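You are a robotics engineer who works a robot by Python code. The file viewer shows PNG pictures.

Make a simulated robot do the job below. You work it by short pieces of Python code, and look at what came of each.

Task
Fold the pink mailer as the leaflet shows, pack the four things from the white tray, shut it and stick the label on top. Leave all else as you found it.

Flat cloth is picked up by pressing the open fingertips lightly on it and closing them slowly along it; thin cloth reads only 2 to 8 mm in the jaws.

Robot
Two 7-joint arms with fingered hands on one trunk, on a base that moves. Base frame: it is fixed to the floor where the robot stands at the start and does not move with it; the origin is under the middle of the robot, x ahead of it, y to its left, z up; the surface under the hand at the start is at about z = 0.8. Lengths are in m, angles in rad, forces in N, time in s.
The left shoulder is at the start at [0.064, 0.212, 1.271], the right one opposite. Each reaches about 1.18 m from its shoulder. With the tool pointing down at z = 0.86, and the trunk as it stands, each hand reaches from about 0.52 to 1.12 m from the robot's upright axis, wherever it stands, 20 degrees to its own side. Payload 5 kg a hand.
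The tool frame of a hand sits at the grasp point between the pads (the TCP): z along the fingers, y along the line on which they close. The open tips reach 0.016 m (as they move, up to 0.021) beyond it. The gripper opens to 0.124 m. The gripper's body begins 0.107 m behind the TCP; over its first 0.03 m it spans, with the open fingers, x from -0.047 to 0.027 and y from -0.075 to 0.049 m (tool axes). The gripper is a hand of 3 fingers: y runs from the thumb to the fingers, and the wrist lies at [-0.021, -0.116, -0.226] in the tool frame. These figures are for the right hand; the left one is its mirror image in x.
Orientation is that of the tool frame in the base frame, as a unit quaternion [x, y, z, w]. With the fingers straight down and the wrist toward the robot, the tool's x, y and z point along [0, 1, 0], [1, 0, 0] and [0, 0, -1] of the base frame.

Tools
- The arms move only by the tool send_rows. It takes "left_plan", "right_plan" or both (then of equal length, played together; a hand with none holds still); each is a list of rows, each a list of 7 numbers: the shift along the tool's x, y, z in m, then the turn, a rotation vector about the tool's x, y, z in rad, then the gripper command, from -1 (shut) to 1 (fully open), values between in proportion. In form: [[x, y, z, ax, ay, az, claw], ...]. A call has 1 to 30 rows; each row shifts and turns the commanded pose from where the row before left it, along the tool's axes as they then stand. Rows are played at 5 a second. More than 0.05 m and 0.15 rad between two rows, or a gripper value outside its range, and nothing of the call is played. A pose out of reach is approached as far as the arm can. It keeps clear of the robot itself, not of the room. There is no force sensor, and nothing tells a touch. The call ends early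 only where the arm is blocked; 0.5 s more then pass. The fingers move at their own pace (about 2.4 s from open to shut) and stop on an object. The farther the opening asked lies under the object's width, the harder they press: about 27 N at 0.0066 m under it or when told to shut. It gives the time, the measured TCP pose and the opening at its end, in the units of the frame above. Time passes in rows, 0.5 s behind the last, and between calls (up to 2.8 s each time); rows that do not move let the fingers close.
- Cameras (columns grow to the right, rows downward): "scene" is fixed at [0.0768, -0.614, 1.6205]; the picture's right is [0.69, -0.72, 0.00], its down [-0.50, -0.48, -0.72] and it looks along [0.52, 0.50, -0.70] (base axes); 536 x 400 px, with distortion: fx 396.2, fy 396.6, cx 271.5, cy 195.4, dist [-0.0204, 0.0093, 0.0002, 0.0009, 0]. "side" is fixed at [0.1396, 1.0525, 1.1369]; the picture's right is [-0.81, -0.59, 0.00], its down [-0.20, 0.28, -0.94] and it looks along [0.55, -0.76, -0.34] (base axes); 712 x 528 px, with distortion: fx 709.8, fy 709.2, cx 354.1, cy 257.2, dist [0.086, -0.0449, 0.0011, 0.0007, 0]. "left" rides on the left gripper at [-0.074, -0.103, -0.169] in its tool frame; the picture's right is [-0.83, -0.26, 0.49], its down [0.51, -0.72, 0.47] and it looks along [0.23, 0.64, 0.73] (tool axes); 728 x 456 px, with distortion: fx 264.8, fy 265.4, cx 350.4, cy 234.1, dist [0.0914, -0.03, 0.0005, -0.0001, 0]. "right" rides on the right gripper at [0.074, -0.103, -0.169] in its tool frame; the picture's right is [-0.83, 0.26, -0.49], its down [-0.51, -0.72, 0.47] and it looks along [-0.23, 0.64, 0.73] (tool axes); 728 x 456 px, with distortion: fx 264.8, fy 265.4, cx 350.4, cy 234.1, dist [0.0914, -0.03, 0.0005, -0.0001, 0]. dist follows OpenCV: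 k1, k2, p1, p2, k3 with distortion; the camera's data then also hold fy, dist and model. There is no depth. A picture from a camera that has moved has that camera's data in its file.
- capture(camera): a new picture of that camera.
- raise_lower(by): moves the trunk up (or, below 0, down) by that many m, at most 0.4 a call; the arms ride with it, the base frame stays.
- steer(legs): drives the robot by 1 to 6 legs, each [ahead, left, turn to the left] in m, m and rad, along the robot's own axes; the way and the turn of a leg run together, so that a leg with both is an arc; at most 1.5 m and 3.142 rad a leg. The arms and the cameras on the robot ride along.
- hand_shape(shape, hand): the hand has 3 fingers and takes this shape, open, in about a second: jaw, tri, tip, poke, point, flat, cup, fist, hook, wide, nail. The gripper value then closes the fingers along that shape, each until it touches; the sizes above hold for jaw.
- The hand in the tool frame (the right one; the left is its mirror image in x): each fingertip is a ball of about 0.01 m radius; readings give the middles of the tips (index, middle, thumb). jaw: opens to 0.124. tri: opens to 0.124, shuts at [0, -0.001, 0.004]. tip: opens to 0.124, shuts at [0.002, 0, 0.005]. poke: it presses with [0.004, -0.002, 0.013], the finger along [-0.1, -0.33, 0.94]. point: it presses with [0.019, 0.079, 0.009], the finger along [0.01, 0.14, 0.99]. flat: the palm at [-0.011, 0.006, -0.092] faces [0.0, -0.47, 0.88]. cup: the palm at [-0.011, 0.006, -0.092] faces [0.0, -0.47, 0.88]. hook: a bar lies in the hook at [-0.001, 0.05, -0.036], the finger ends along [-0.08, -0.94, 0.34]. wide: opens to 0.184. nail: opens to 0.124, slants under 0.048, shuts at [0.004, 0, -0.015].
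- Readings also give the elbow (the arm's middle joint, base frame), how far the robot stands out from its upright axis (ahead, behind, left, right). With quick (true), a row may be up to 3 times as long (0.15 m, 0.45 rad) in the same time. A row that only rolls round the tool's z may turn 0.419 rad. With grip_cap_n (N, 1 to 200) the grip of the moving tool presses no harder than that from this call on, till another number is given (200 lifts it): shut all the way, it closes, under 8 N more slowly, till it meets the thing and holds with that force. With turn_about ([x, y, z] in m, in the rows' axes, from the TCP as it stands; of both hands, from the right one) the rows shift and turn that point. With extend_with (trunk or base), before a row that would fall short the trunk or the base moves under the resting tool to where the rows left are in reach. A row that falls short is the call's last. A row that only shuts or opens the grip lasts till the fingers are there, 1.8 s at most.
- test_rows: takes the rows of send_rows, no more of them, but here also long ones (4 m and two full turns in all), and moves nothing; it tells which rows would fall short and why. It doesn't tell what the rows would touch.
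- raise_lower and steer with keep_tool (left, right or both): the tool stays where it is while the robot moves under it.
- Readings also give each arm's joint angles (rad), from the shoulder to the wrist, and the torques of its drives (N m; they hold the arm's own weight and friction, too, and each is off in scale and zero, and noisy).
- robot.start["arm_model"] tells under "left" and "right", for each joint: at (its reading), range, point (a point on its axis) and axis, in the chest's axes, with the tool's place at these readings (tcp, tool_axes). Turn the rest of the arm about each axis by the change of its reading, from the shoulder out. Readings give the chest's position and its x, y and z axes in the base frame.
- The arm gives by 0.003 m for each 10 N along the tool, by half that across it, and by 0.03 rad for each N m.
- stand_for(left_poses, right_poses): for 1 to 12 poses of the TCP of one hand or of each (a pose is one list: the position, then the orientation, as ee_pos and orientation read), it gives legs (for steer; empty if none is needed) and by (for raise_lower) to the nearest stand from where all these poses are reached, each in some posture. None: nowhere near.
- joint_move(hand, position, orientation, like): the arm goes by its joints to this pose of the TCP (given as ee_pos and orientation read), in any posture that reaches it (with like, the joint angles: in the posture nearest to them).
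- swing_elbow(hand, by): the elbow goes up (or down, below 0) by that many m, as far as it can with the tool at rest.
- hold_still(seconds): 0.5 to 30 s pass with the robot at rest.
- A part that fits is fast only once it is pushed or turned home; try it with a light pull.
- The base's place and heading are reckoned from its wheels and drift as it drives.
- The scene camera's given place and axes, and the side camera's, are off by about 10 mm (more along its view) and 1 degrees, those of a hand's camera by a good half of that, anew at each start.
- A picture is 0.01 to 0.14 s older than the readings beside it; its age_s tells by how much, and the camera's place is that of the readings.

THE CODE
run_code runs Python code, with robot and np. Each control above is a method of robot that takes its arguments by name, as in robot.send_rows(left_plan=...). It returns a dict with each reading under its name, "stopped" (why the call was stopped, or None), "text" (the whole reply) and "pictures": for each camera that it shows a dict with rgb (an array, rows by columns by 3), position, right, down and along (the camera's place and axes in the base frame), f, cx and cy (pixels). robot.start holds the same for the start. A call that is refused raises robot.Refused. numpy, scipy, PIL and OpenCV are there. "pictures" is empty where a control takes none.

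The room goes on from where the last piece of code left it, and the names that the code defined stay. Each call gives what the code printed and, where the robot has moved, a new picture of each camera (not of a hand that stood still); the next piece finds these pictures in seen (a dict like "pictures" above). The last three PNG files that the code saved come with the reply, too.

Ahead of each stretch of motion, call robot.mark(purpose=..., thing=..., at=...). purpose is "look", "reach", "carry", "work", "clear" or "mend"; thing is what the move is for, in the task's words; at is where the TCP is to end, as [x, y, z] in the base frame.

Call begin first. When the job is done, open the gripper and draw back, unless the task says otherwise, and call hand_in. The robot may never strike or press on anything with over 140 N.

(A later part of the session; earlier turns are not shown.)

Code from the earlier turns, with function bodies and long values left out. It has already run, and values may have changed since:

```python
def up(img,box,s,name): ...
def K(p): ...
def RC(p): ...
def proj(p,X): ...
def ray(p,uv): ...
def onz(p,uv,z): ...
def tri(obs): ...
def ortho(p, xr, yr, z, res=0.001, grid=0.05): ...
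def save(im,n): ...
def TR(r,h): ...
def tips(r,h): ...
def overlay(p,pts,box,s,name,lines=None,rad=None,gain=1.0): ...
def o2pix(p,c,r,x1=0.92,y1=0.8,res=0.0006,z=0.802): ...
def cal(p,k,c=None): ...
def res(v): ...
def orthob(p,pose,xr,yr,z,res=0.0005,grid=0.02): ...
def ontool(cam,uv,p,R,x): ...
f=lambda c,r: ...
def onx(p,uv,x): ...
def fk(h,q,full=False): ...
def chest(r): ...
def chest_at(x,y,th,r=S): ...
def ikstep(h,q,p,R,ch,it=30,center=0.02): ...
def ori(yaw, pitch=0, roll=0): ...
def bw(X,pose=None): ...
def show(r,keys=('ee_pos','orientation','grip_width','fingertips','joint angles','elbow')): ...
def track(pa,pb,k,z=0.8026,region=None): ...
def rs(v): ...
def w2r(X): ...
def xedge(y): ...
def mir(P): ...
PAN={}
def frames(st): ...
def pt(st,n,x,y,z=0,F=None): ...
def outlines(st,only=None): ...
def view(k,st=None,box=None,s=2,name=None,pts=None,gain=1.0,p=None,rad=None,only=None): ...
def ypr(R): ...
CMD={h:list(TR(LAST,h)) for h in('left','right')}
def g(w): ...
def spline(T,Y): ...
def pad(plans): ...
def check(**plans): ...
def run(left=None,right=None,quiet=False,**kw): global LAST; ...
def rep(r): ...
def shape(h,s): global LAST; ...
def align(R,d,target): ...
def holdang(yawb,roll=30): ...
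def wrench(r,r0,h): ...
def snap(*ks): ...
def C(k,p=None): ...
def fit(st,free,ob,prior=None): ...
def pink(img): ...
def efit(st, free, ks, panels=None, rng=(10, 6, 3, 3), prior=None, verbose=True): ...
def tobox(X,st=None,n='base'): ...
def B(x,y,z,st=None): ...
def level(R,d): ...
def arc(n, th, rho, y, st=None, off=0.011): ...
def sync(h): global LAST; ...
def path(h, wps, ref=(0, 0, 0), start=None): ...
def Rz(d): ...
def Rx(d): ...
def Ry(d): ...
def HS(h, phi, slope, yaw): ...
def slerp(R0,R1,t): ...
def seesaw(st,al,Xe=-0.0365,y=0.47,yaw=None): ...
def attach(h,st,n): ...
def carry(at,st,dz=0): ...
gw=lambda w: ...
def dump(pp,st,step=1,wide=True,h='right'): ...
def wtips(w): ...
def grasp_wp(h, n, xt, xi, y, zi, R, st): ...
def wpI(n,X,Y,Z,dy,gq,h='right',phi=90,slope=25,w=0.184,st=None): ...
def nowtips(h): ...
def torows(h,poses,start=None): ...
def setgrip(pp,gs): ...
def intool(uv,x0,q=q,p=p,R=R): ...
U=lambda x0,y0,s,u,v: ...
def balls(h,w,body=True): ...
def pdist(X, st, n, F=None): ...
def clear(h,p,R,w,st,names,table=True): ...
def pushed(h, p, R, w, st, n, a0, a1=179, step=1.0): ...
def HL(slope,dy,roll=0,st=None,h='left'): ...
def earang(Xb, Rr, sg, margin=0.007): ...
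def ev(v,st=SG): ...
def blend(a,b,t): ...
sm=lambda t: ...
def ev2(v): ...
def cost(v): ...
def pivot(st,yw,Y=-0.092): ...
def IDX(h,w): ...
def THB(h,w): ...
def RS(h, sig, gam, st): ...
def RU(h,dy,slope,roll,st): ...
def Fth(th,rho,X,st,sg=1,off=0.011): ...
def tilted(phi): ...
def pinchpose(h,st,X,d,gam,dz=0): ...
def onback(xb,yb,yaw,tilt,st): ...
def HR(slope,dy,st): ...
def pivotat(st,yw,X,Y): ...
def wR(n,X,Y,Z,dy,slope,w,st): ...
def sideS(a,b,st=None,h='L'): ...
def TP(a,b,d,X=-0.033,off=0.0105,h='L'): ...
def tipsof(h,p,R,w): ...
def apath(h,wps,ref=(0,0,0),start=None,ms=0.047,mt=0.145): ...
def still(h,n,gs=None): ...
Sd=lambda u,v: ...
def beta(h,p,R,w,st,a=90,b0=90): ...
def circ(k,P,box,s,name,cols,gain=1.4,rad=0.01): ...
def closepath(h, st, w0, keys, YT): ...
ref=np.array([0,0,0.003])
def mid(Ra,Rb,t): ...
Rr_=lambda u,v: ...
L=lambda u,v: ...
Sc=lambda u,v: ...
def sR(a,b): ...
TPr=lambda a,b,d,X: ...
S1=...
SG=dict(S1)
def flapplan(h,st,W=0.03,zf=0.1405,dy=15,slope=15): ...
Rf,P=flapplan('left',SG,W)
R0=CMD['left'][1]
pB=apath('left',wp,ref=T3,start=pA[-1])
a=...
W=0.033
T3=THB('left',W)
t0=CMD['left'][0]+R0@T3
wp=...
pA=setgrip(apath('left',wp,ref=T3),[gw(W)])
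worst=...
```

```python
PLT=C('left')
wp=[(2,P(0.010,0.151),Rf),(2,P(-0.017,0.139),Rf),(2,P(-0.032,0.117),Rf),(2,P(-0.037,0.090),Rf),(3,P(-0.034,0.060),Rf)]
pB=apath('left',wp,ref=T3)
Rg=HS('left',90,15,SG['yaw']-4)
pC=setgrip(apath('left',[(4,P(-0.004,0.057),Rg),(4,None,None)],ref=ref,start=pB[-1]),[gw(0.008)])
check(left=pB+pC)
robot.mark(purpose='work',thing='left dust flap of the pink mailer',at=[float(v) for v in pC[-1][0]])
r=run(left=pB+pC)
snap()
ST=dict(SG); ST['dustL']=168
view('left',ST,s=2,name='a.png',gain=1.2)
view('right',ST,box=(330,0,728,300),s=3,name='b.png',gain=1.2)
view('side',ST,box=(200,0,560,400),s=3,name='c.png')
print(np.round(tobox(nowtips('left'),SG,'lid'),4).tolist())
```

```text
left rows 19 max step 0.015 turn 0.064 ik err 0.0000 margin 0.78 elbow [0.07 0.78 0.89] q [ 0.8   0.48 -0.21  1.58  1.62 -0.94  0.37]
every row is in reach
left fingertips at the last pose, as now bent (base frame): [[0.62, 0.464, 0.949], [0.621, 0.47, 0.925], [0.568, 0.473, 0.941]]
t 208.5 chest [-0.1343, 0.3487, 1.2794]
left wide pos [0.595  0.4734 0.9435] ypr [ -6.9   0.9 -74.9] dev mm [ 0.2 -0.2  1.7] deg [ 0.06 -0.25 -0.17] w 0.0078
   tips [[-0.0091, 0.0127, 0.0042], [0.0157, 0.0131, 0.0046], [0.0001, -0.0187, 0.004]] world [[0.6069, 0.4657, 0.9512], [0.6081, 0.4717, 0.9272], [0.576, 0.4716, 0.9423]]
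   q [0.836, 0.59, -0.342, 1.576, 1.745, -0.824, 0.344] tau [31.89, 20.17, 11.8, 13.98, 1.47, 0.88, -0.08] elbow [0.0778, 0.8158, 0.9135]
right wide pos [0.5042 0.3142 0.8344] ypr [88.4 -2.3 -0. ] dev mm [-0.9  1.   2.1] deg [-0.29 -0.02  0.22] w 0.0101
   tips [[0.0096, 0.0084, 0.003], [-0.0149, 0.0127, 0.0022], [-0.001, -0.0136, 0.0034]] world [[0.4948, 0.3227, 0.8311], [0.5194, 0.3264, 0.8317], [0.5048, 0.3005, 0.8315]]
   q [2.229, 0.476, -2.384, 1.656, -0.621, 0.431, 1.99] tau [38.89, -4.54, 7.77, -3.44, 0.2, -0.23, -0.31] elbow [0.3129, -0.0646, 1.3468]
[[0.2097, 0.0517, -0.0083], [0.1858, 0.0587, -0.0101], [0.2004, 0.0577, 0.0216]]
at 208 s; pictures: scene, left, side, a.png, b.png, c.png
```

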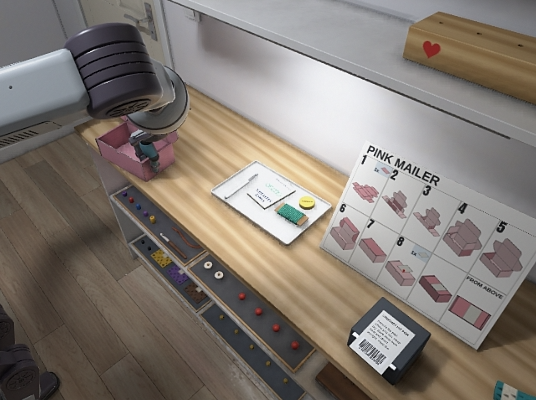

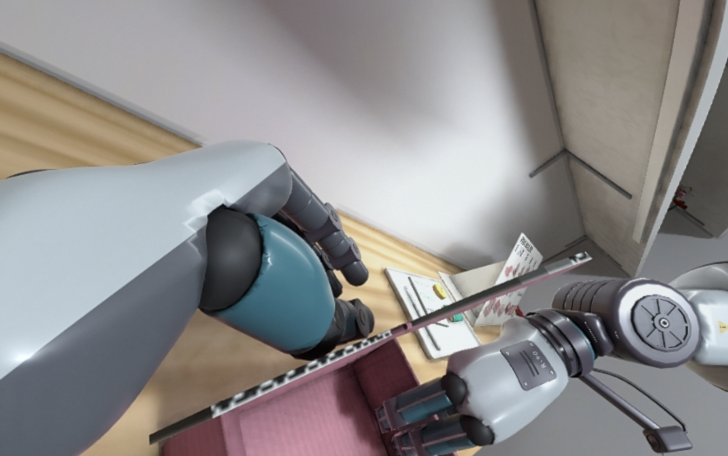

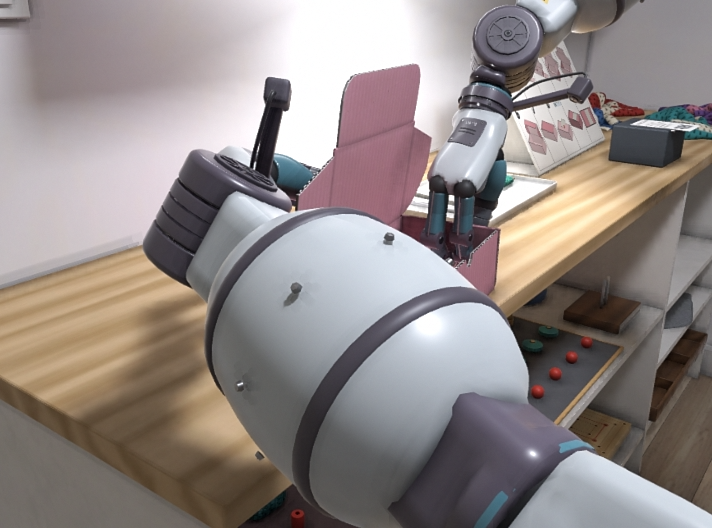

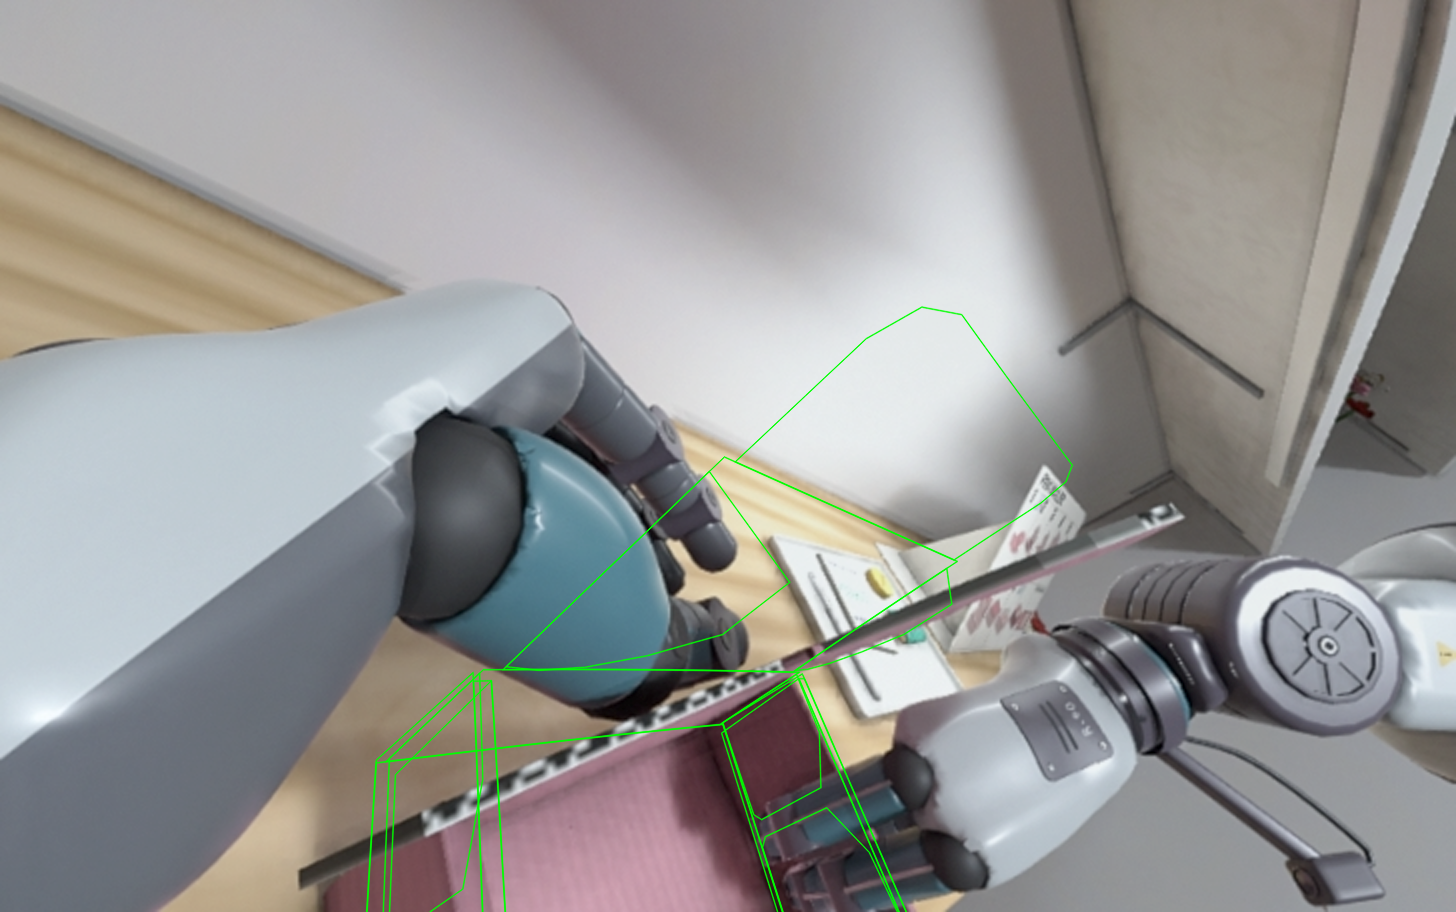

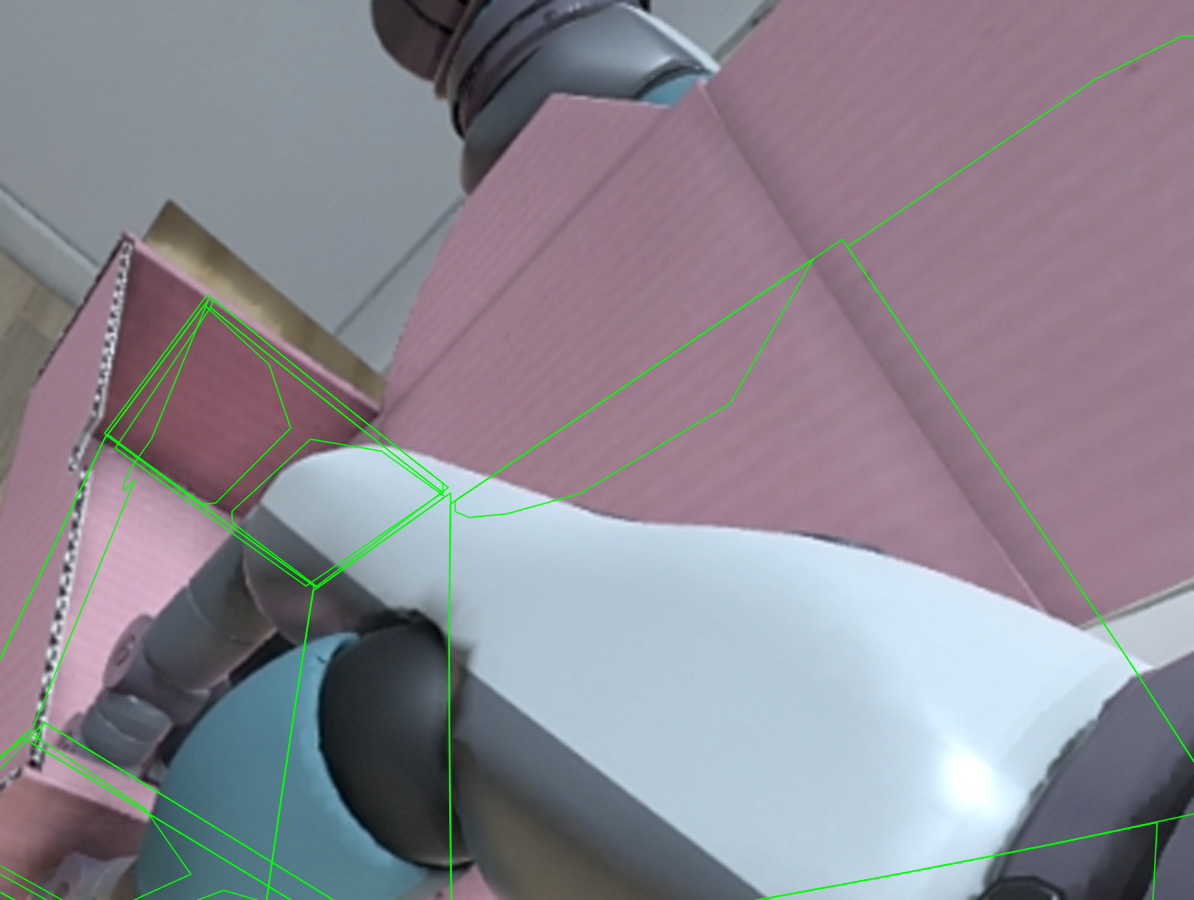

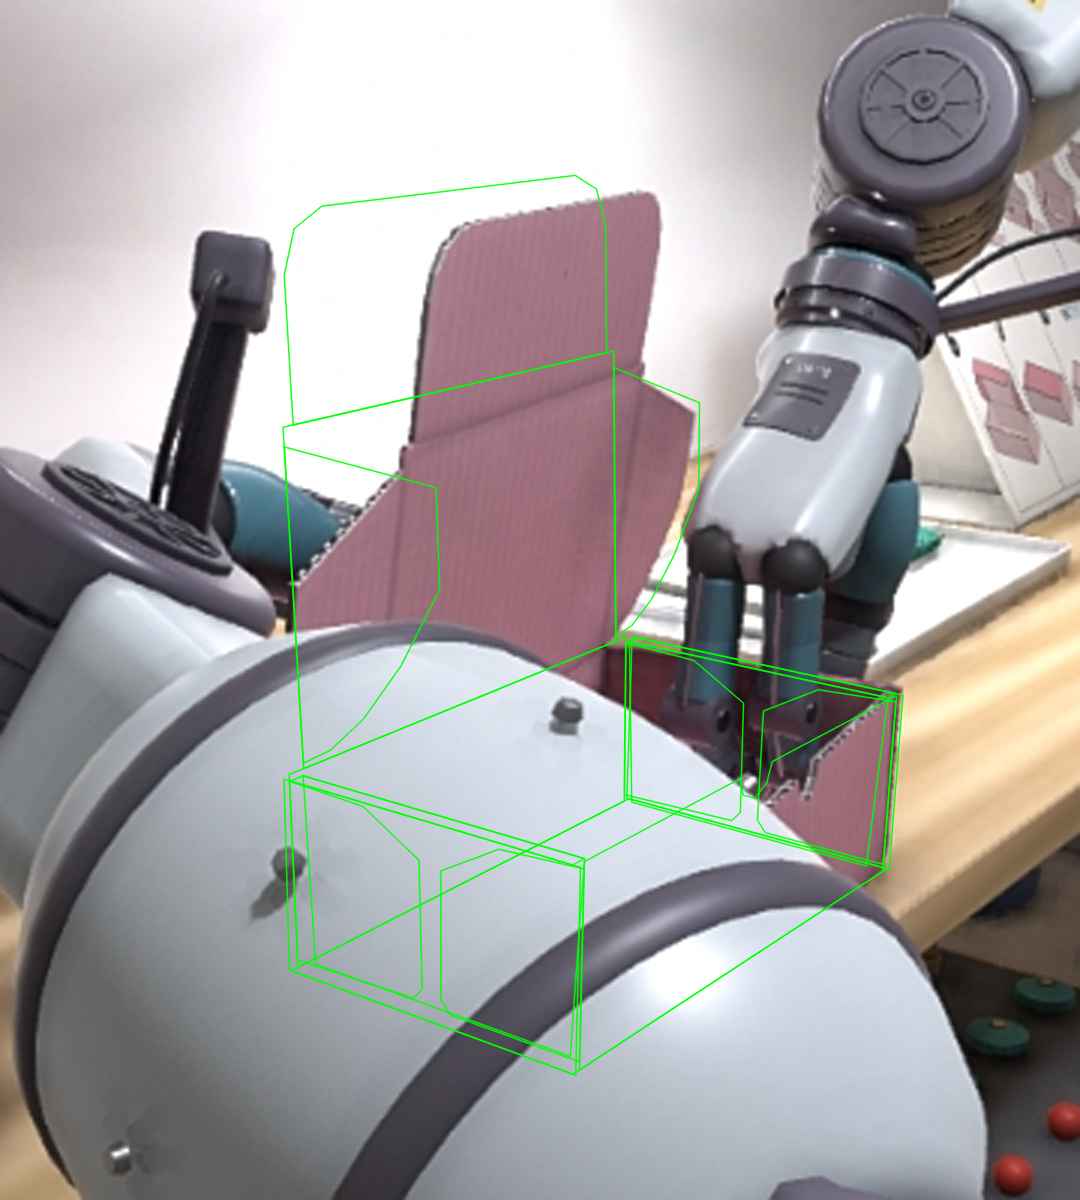

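```python
S0=dict(SG); S0.update(yaw=8,x=0.512,y=0.421,lid=7,dustL=8)
Rr_=lambda u,v:U(330,0,3,u,v); Sd=lambda u,v:U(200,0,3,u,v); L=lambda u,v:U(0,0,2,u,v)
ob=[('right','sideL',-0.0625,0.181,Rr_(126,236)),('right','dustL',0.2245,0.161,Rr_(552,94)),('right','lid',0.2545,0.097,Rr_(703,82)),('right','front',-0.135,-0.1045,Rr_(38,765)),('right','back',0.135,0.1045,Rr_(383,412)),
('side','lid',0.2545,0.097,Sd(403,448)),('side','lid',0.2545,-0.097,Sd(645,364)),('side','dustR',0.2245,-0.161,Sd(696,408)),('side','front',-0.135,-0.1045,Sd(897,692)),('side','dustL',0.2245,0.161,Sd(293,585)),
('left','dustL',0.2245,0.161,L(425,826)),('left','dustL',0.1875,0.161,L(300,878))]
S2=fit(S0,['x','y','yaw','back','lid','dustL','roll','z'],ob,prior={'back':1,'z':0.002})
S3=efit(S2,['x','y','yaw','back','lid','dustL','roll','z','tilt'],['left','right','side','scene'],panels=['base','front','back','lid','tuck','dustL','dustR'],prior={'back':1})
view('left',S3,s=2,name='a.png',gain=1.2)
view('right',S3,box=(270,0,728,400),s=3,name='b.png',gain=1.2)
view('scene',S3,box=(70,90,230,210),s=6,name='c.png')
print(clear('left',*CMD['left'],0.008,S3,['lid','dustL']))
```

```text
{'x': 0.5133, 'y': 0.4195, 'yaw': 8.9388, 'back': 89.651, 'lid': 8.0089, 'dustL': 3.3823, 'roll': 0.9352, 'z': 0.0011} res [-0.3, -0.1, 0.6, -0.2, 1.0, -0.1, -0.5, -0.2, 0.6, 0.7, 1.2, 0.2, 0.3, -0.1, -1.0, 1.9, -0.5, -0.8, 2.7, 1.0, -1.0, -0.2, 0.5, 0.1, 1.0, 0.6]
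{'x': 0.5097, 'y': 0.4174, 'yaw': 9.604, 'back': 93.7936, 'lid': 7.7736, 'dustL': 2.3291, 'roll': 0.6638, 'z': 0.0057, 'tilt': -4.7367} n 433 med 0.68 {'le:back': 6, 'le:lid': 28, 'le:dustL': 37, 'le:dustR': 11, 'ri:base': 41, 'ri:front': 44, 'ri:lid': 1, 'ri:tuck': 4, 'ri:dustL': 28, 'ri:dustR': 8, 'si:base': 9, 'si:front': 19, 'si:lid': 2, 'si:tuck': 46, 'si:dustL': 7, 'si:dustR': 27, 'sc:base': 41, 'sc:front': 44, 'sc:back': 12, 'sc:dustL': 4, 'sc:dustR': 14}
{'lid': (0.0055, 't1'), 'dustL': (0.0052, 't0'), 'table': (0.1145, 'm2')}
at 208 s; pictures: a.png, b.png, c.png
```

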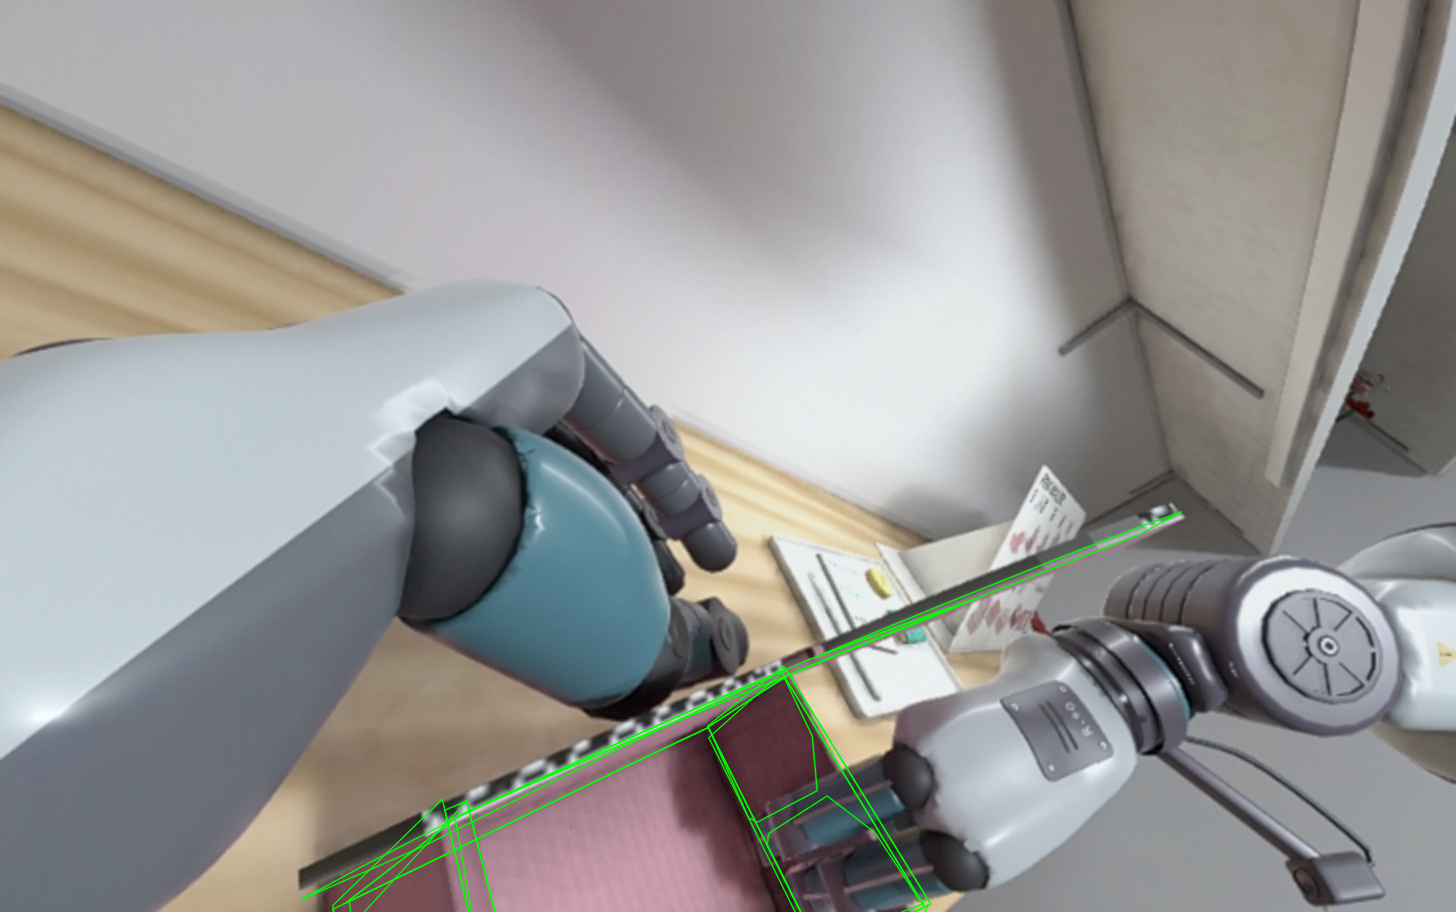

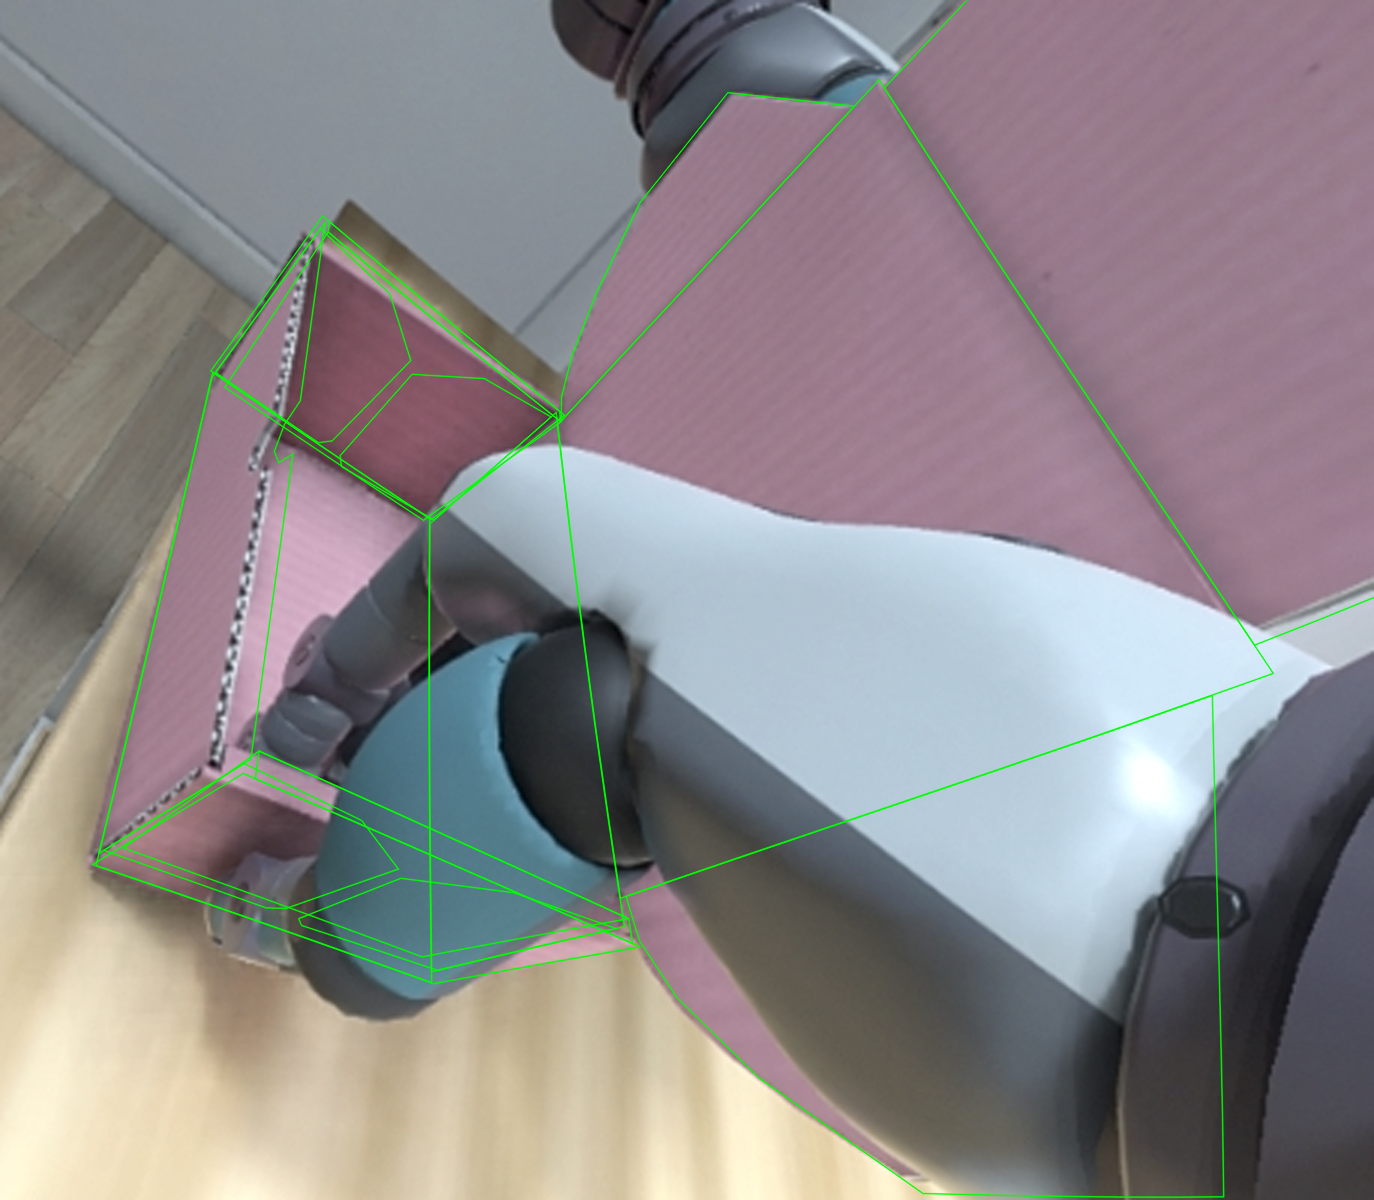

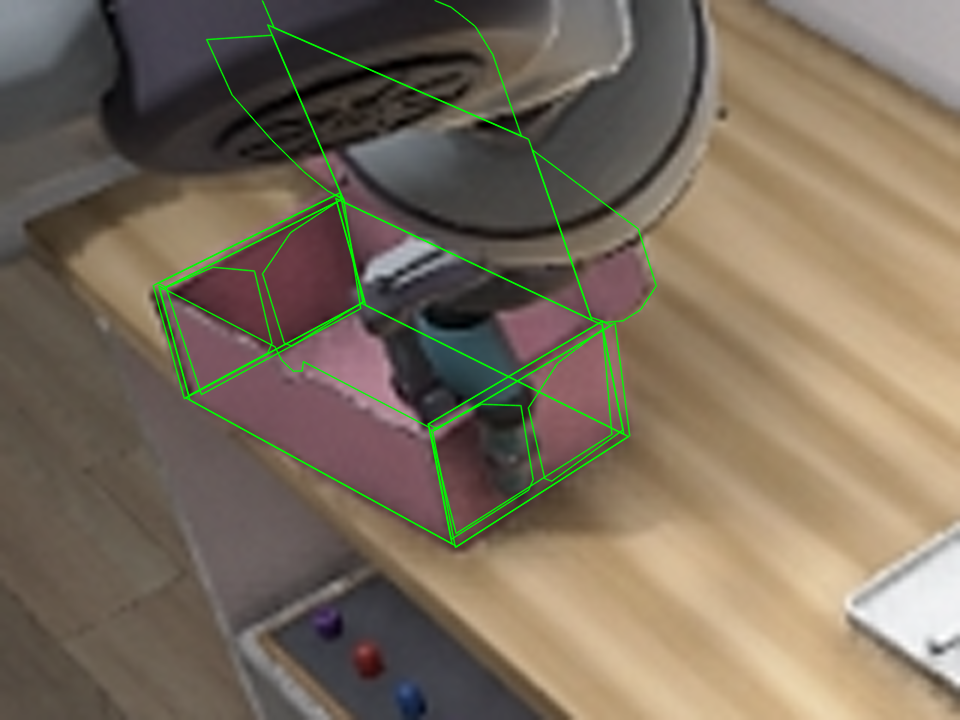

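```python
SG=dict(S2); SG.update(roll=0,z=0,back=88.8,lid=0,dustL=0); ST=dict(SG); S8=dict(SG); S8.update(lid=8,dustL=3)
print(tobox(CMD['left'][0][None],SG,'base'))
RE=HL(14,0,0,SG); R0=CMD['left'][1]
wp=[(3,B(0.105,0.075,0.14,SG),mid(R0,RE,0.2),gw(0.008)),(4,B(0.108,0.16,0.115,SG),mid(R0,RE,0.6),gw(0.03)),(4,B(0.055,0.185,0.062,SG),RE,gw(0.10)),(4,B(0.002,0.150,0.040,SG),RE,gw(0.152)),(4,B(0.001,0.087,0.034,SG),RE,gw(0.152))]
pA=apath('left',wp); print(len(pA))
for p,R,gr in pA:
    w=(gr+1)/2*0.184
    c=clear('left',p,R,w,SG,['sideL','dustL','lid','front','back']); k=sorted(c,key=lambda a:c[a][0])[:3]
    print(np.round(tobox(p[None],SG,'base')[0],3),round(w,3),[(a,c[a]) for a in k],np.round(p+R@[0.021,-0.116,-0.226],2))
check(left=pA)
```

```text
[[0.08892648 0.04081312 0.14052646]]
19
[0.094 0.049 0.14 ] 0.008 [('dustL', (-0.0079, 't0')), ('lid', (-0.0061, 't1')), ('back', (0.0557, 'm2'))] [0.5  0.72 0.98]
[0.1   0.061 0.14 ] 0.008 [('dustL', (-0.0024, 't0')), ('lid', (0.001, 't1')), ('back', (0.0579, 't2'))] [0.5  0.73 0.98]
[0.105 0.075 0.139] 0.008 [('dustL', (0.0009, 't0')), ('lid', (0.0069, 't1')), ('back', (0.059, 't2'))] [0.5  0.74 0.98]
[0.107 0.095 0.137] 0.01 [('dustL', (0.0017, 't0')), ('lid', (0.0138, 't2')), ('back', (0.0571, 't2'))] [0.49 0.76 0.97]
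[0.109 0.121 0.131] 0.015 [('dustL', (0.0048, 't1')), ('lid', (0.0242, 't2')), ('sideL', (0.0534, 't2'))] [0.49 0.78 0.97]
[0.11  0.145 0.123] 0.022 [('dustL', (0.0071, 't1')), ('lid', (0.0419, 't2')), ('sideL', (0.0549, 't2'))] [0.48 0.8  0.96]
[0.108 0.16  0.114] 0.03 [('dustL', (0.0081, 't2')), ('lid', (0.0534, 't2')), ('sideL', (0.0567, 't2'))] [0.47 0.81 0.95]
[0.1   0.168 0.103] 0.043 [('dustL', (0.0085, 't2')), ('sideL', (0.0541, 't2')), ('back', (0.057, 't2'))] [0.45 0.81 0.94]
[0.086 0.175 0.087] 0.062 [('dustL', (0.0276, 't2')), ('sideL', (0.0553, 't2')), ('back', (0.061, 't2'))] [0.43 0.82 0.92]
[0.07  0.181 0.072] 0.082 [('table', (0.0463, 'm2')), ('dustL', (0.0541, 't2')), ('sideL', (0.0591, 't2'))] [0.41 0.81 0.91]
[0.055 0.185 0.061] 0.1 [('table', (0.0353, 'm2')), ('dustL', (0.0596, 'i2')), ('sideL', (0.0628, 't2'))] [0.39 0.81 0.9 ]
[0.04  0.183 0.054] 0.117 [('table', (0.028, 'm2')), ('dustL', (0.0577, 'i2')), ('sideL', (0.0617, 't2'))] [0.37 0.81 0.89]
[0.023 0.175 0.048] 0.133 [('table', (0.0225, 'm2')), ('dustL', (0.0536, 'i2')), ('sideL', (0.057, 't2'))] [0.36 0.8  0.88]
[0.009 0.163 0.043] 0.147 [('table', (0.0188, 'm2')), ('dustL', (0.0482, 'i2')), ('sideL', (0.0509, 't2'))] [0.35 0.79 0.88]
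[0.002 0.15  0.039] 0.152 [('table', (0.016, 'm2')), ('sideL', (0.0416, 'i2')), ('dustL', (0.0418, 'i2'))] [0.34 0.77 0.87]
[0.001 0.134 0.037] 0.152 [('table', (0.0138, 'm2')), ('sideL', (0.0274, 'i2')), ('back', (0.0302, 'i2'))] [0.34 0.76 0.87]
[0.001 0.115 0.035] 0.152 [('table', (0.0121, 'm2')), ('sideL', (0.0148, 'i2')), ('back', (0.0165, 'i2'))] [0.35 0.74 0.87]
[0.001 0.097 0.034] 0.152 [('sideL', (0.0041, 't2')), ('front', (0.0072, 't2')), ('table', (0.0108, 'm2'))] [0.35 0.72 0.87]
[0.001 0.087 0.033] 0.152 [('sideL', (-0.0026, 't1')), ('front', (0.0002, 't1')), ('back', (0.0093, 'i2'))] [0.35 0.71 0.87]
left rows 19 max step 0.027 turn 0.034 ik err 0.0000 margin 0.73 elbow [-0.09  0.77  0.84] q [ 0.41  0.47 -0.09  1.78  1.52 -0.66  0.35]
every row is in reach
left fingertips at the last pose, as now bent (base frame): [[0.515, 0.501, 0.842], [0.514, 0.507, 0.818], [0.484, 0.5, 0.834]]
at 208 s; pictures: scene, side
```

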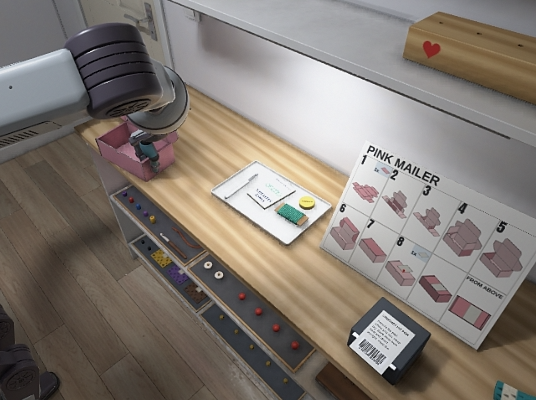

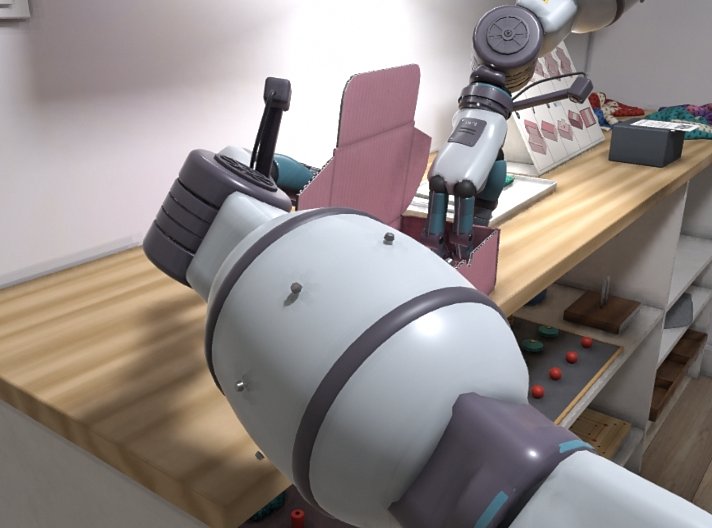

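```python
PAN['sideL']=PAN['sideL'][:3]+([(-0.064,0.108),(-0.064,0.181),(0.064,0.181),(0.064,0.108)],)
PAN['sideR']=PAN['sideR'][:3]+([(-0.064,-0.108),(-0.064,-0.181),(0.064,-0.181),(0.064,-0.108)],)
def digclear(h,p,R,w,st,names):
    Pb,Rr,N=balls(h,w,False); X=p+Pb@R.T; F=frames(st); d=np.min([pdist(X,st,n,F)[0] for n in names],0)-Rr
    return {k:round(float(d[N==k].min()),4) for k in ('t2','t1','i2','i1','m2','m1')}
for Y in (0.087,0.093,0.098):
    for dy in (0,5,10):
        for w in (0.126,0.156):
            print(Y,dy,w,digclear('left',B(0.0,Y,0.034,SG),HL(14,dy,0,SG),w,SG,['sideL','front','back']))
```

```text
0.087 0 0.126 {'t2': -0.0109, 't1': -0.0109, 'i2': -0.0046, 'i1': -0.0065, 'm2': 0.0007, 'm1': 0.004}
0.087 0 0.156 {'t2': -0.0016, 't1': -0.0016, 'i2': 0.0083, 'i1': 0.0083, 'm2': 0.0144, 'm1': 0.0194}
0.087 5 0.126 {'t2': -0.0075, 't1': -0.012, 'i2': -0.0076, 'i1': -0.0076, 'm2': 0.0002, 'm1': 0.0043}
0.087 5 0.156 {'t2': -0.0011, 't1': -0.0027, 'i2': 0.008, 'i1': 0.0093, 'm2': 0.012, 'm1': 0.0209}
0.087 10 0.126 {'t2': -0.0065, 't1': -0.0129, 'i2': -0.0074, 'i1': -0.0042, 'm2': -0.002, 'm1': 0.0072}
0.087 10 0.156 {'t2': 0.0023, 't1': -0.0033, 'i2': 0.0082, 'i1': 0.0122, 'm2': 0.0107, 'm1': 0.0239}
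0.093 0 0.126 {'t2': -0.0095, 't1': -0.0075, 'i2': -0.006, 'i1': -0.006, 'm2': 0.0007, 'm1': 0.0059}
0.093 0 0.156 {'t2': 0.0024, 't1': 0.0024, 'i2': 0.0096, 'i1': 0.0108, 'm2': 0.0135, 'm1': 0.0224}
0.093 5 0.126 {'t2': -0.0098, 't1': -0.0098, 'i2': -0.0059, 'i1': -0.0033, 'm2': -0.0004, 'm1': 0.0084}
0.093 5 0.156 {'t2': -0.0, 't1': -0.0, 'i2': 0.0099, 'i1': 0.0135, 'm2': 0.0123, 'm1': 0.0252}
0.093 10 0.126 {'t2': -0.0065, 't1': -0.0111, 'i2': -0.0058, 'i1': 0.0018, 'm2': -0.0023, 'm1': 0.0125}
0.093 10 0.156 {'t2': 0.0004, 't1': -0.0011, 'i2': 0.0107, 'i1': 0.0175, 'm2': 0.013, 'm1': 0.0289}
0.098 0 0.126 {'t2': -0.0074, 't1': -0.0026, 'i2': -0.0052, 'i1': -0.0033, 'm2': 0.0007, 'm1': 0.0088}
0.098 0 0.156 {'t2': 0.0058, 't1': 0.0066, 'i2': 0.0108, 'i1': 0.0138, 'm2': 0.0133, 'm1': 0.0255}
0.098 5 0.126 {'t2': -0.0084, 't1': -0.0077, 'i2': -0.0047, 'i1': 0.0014, 'm2': -0.0011, 'm1': 0.0125}
0.098 5 0.156 {'t2': 0.0027, 't1': 0.0027, 'i2': 0.0114, 'i1': 0.0175, 'm2': 0.0137, 'm1': 0.029}
0.098 10 0.126 {'t2': -0.0086, 't1': -0.0086, 'i2': -0.0044, 'i1': 0.0068, 'm2': -0.0021, 'm1': 0.0171}
0.098 10 0.156 {'t2': 0.0008, 't1': 0.0008, 'i2': 0.0126, 'i1': 0.022, 'm2': 0.0158, 'm1': 0.0333}
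at 208 s; pictures: none, as the robot has not moved
```

```python
wp=[(3,B(0.112,0.070,0.14,SG),mid(R0,RE,0.2),gw(0.008)),(4,B(0.114,0.162,0.113,SG),mid(R0,RE,0.6),gw(0.03)),(4,B(0.055,0.183,0.060,SG),RE,gw(0.10)),(4,B(-0.001,0.140,0.038,SG),RE,gw(0.158))]
pA=apath('left',wp)
print([min(v[0] for v in clear('left',p,R,(gr+1)/2*0.184,SG,['sideL','dustL','lid','front','back']).values()) for p,R,gr in pA])
robot.mark(purpose='mend',thing='pink mailer, turned out of line',at=[float(v) for v in B(-0.001,0.098,0.034,SG)])
r=run(left=pA)
snap()
view('left',SG,s=2,name='a.png',gain=1.2)
view('right',SG,box=(270,0,728,400),s=3,name='b.png',gain=1.2)
view('side',SG,box=(200,0,560,400),s=3,name='c.png')
```

```text
[-0.0055, 0.0031, 0.0079, 0.0087, 0.0117, 0.014, 0.0147, 0.0116, 0.0268, 0.0442, 0.0333, 0.0258, 0.0203, 0.0167, 0.0146]
t 212.0 chest [-0.1343, 0.3485, 1.279]
left wide pos [0.491  0.5574 0.8375] ypr [  8.2   0.4 -75.8] dev mm [ 0.4 -0.2 -1. ] deg [ 0.23 -0.06 -0.34] w 0.0639
   tips [[-0.0075, 0.0447, 0.005], [0.0162, 0.0439, 0.0055], [0.0001, -0.0441, 0.0037]] world [[0.5362, 0.5575, 0.8436], [0.5346, 0.5626, 0.8205], [0.4479, 0.5473, 0.8364]]
   q [0.389, 0.641, -0.134, 1.77, 1.756, -0.579, 0.248] tau [19.16, 24.68, 11.78, 13.17, 1.2, 0.91, -0.17] elbow [-0.0916, 0.8413, 0.8836]
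right wide pos [0.5049 0.3145 0.8356] ypr [88.3 -2.3 -0.1] dev mm [-0.2  1.3  3.3] deg [-0.29 -0.14  0.1 ] w 0.0086
   tips [[0.0092, 0.0092, 0.0041], [-0.0155, 0.0111, 0.0021], [0.0014, -0.0139, 0.0029]] world [[0.496, 0.3238, 0.8311], [0.5207, 0.325, 0.8331], [0.5031, 0.3005, 0.8333]]
   q [2.231, 0.476, -2.386, 1.655, -0.62, 0.431, 1.993] tau [39.02, -5.44, 8.02, -1.42, 0.61, -0.14, -0.35] elbow [0.3129, -0.0646, 1.3468]
at 212 s; pictures: scene, left, side, a.png, b.png, c.png
```

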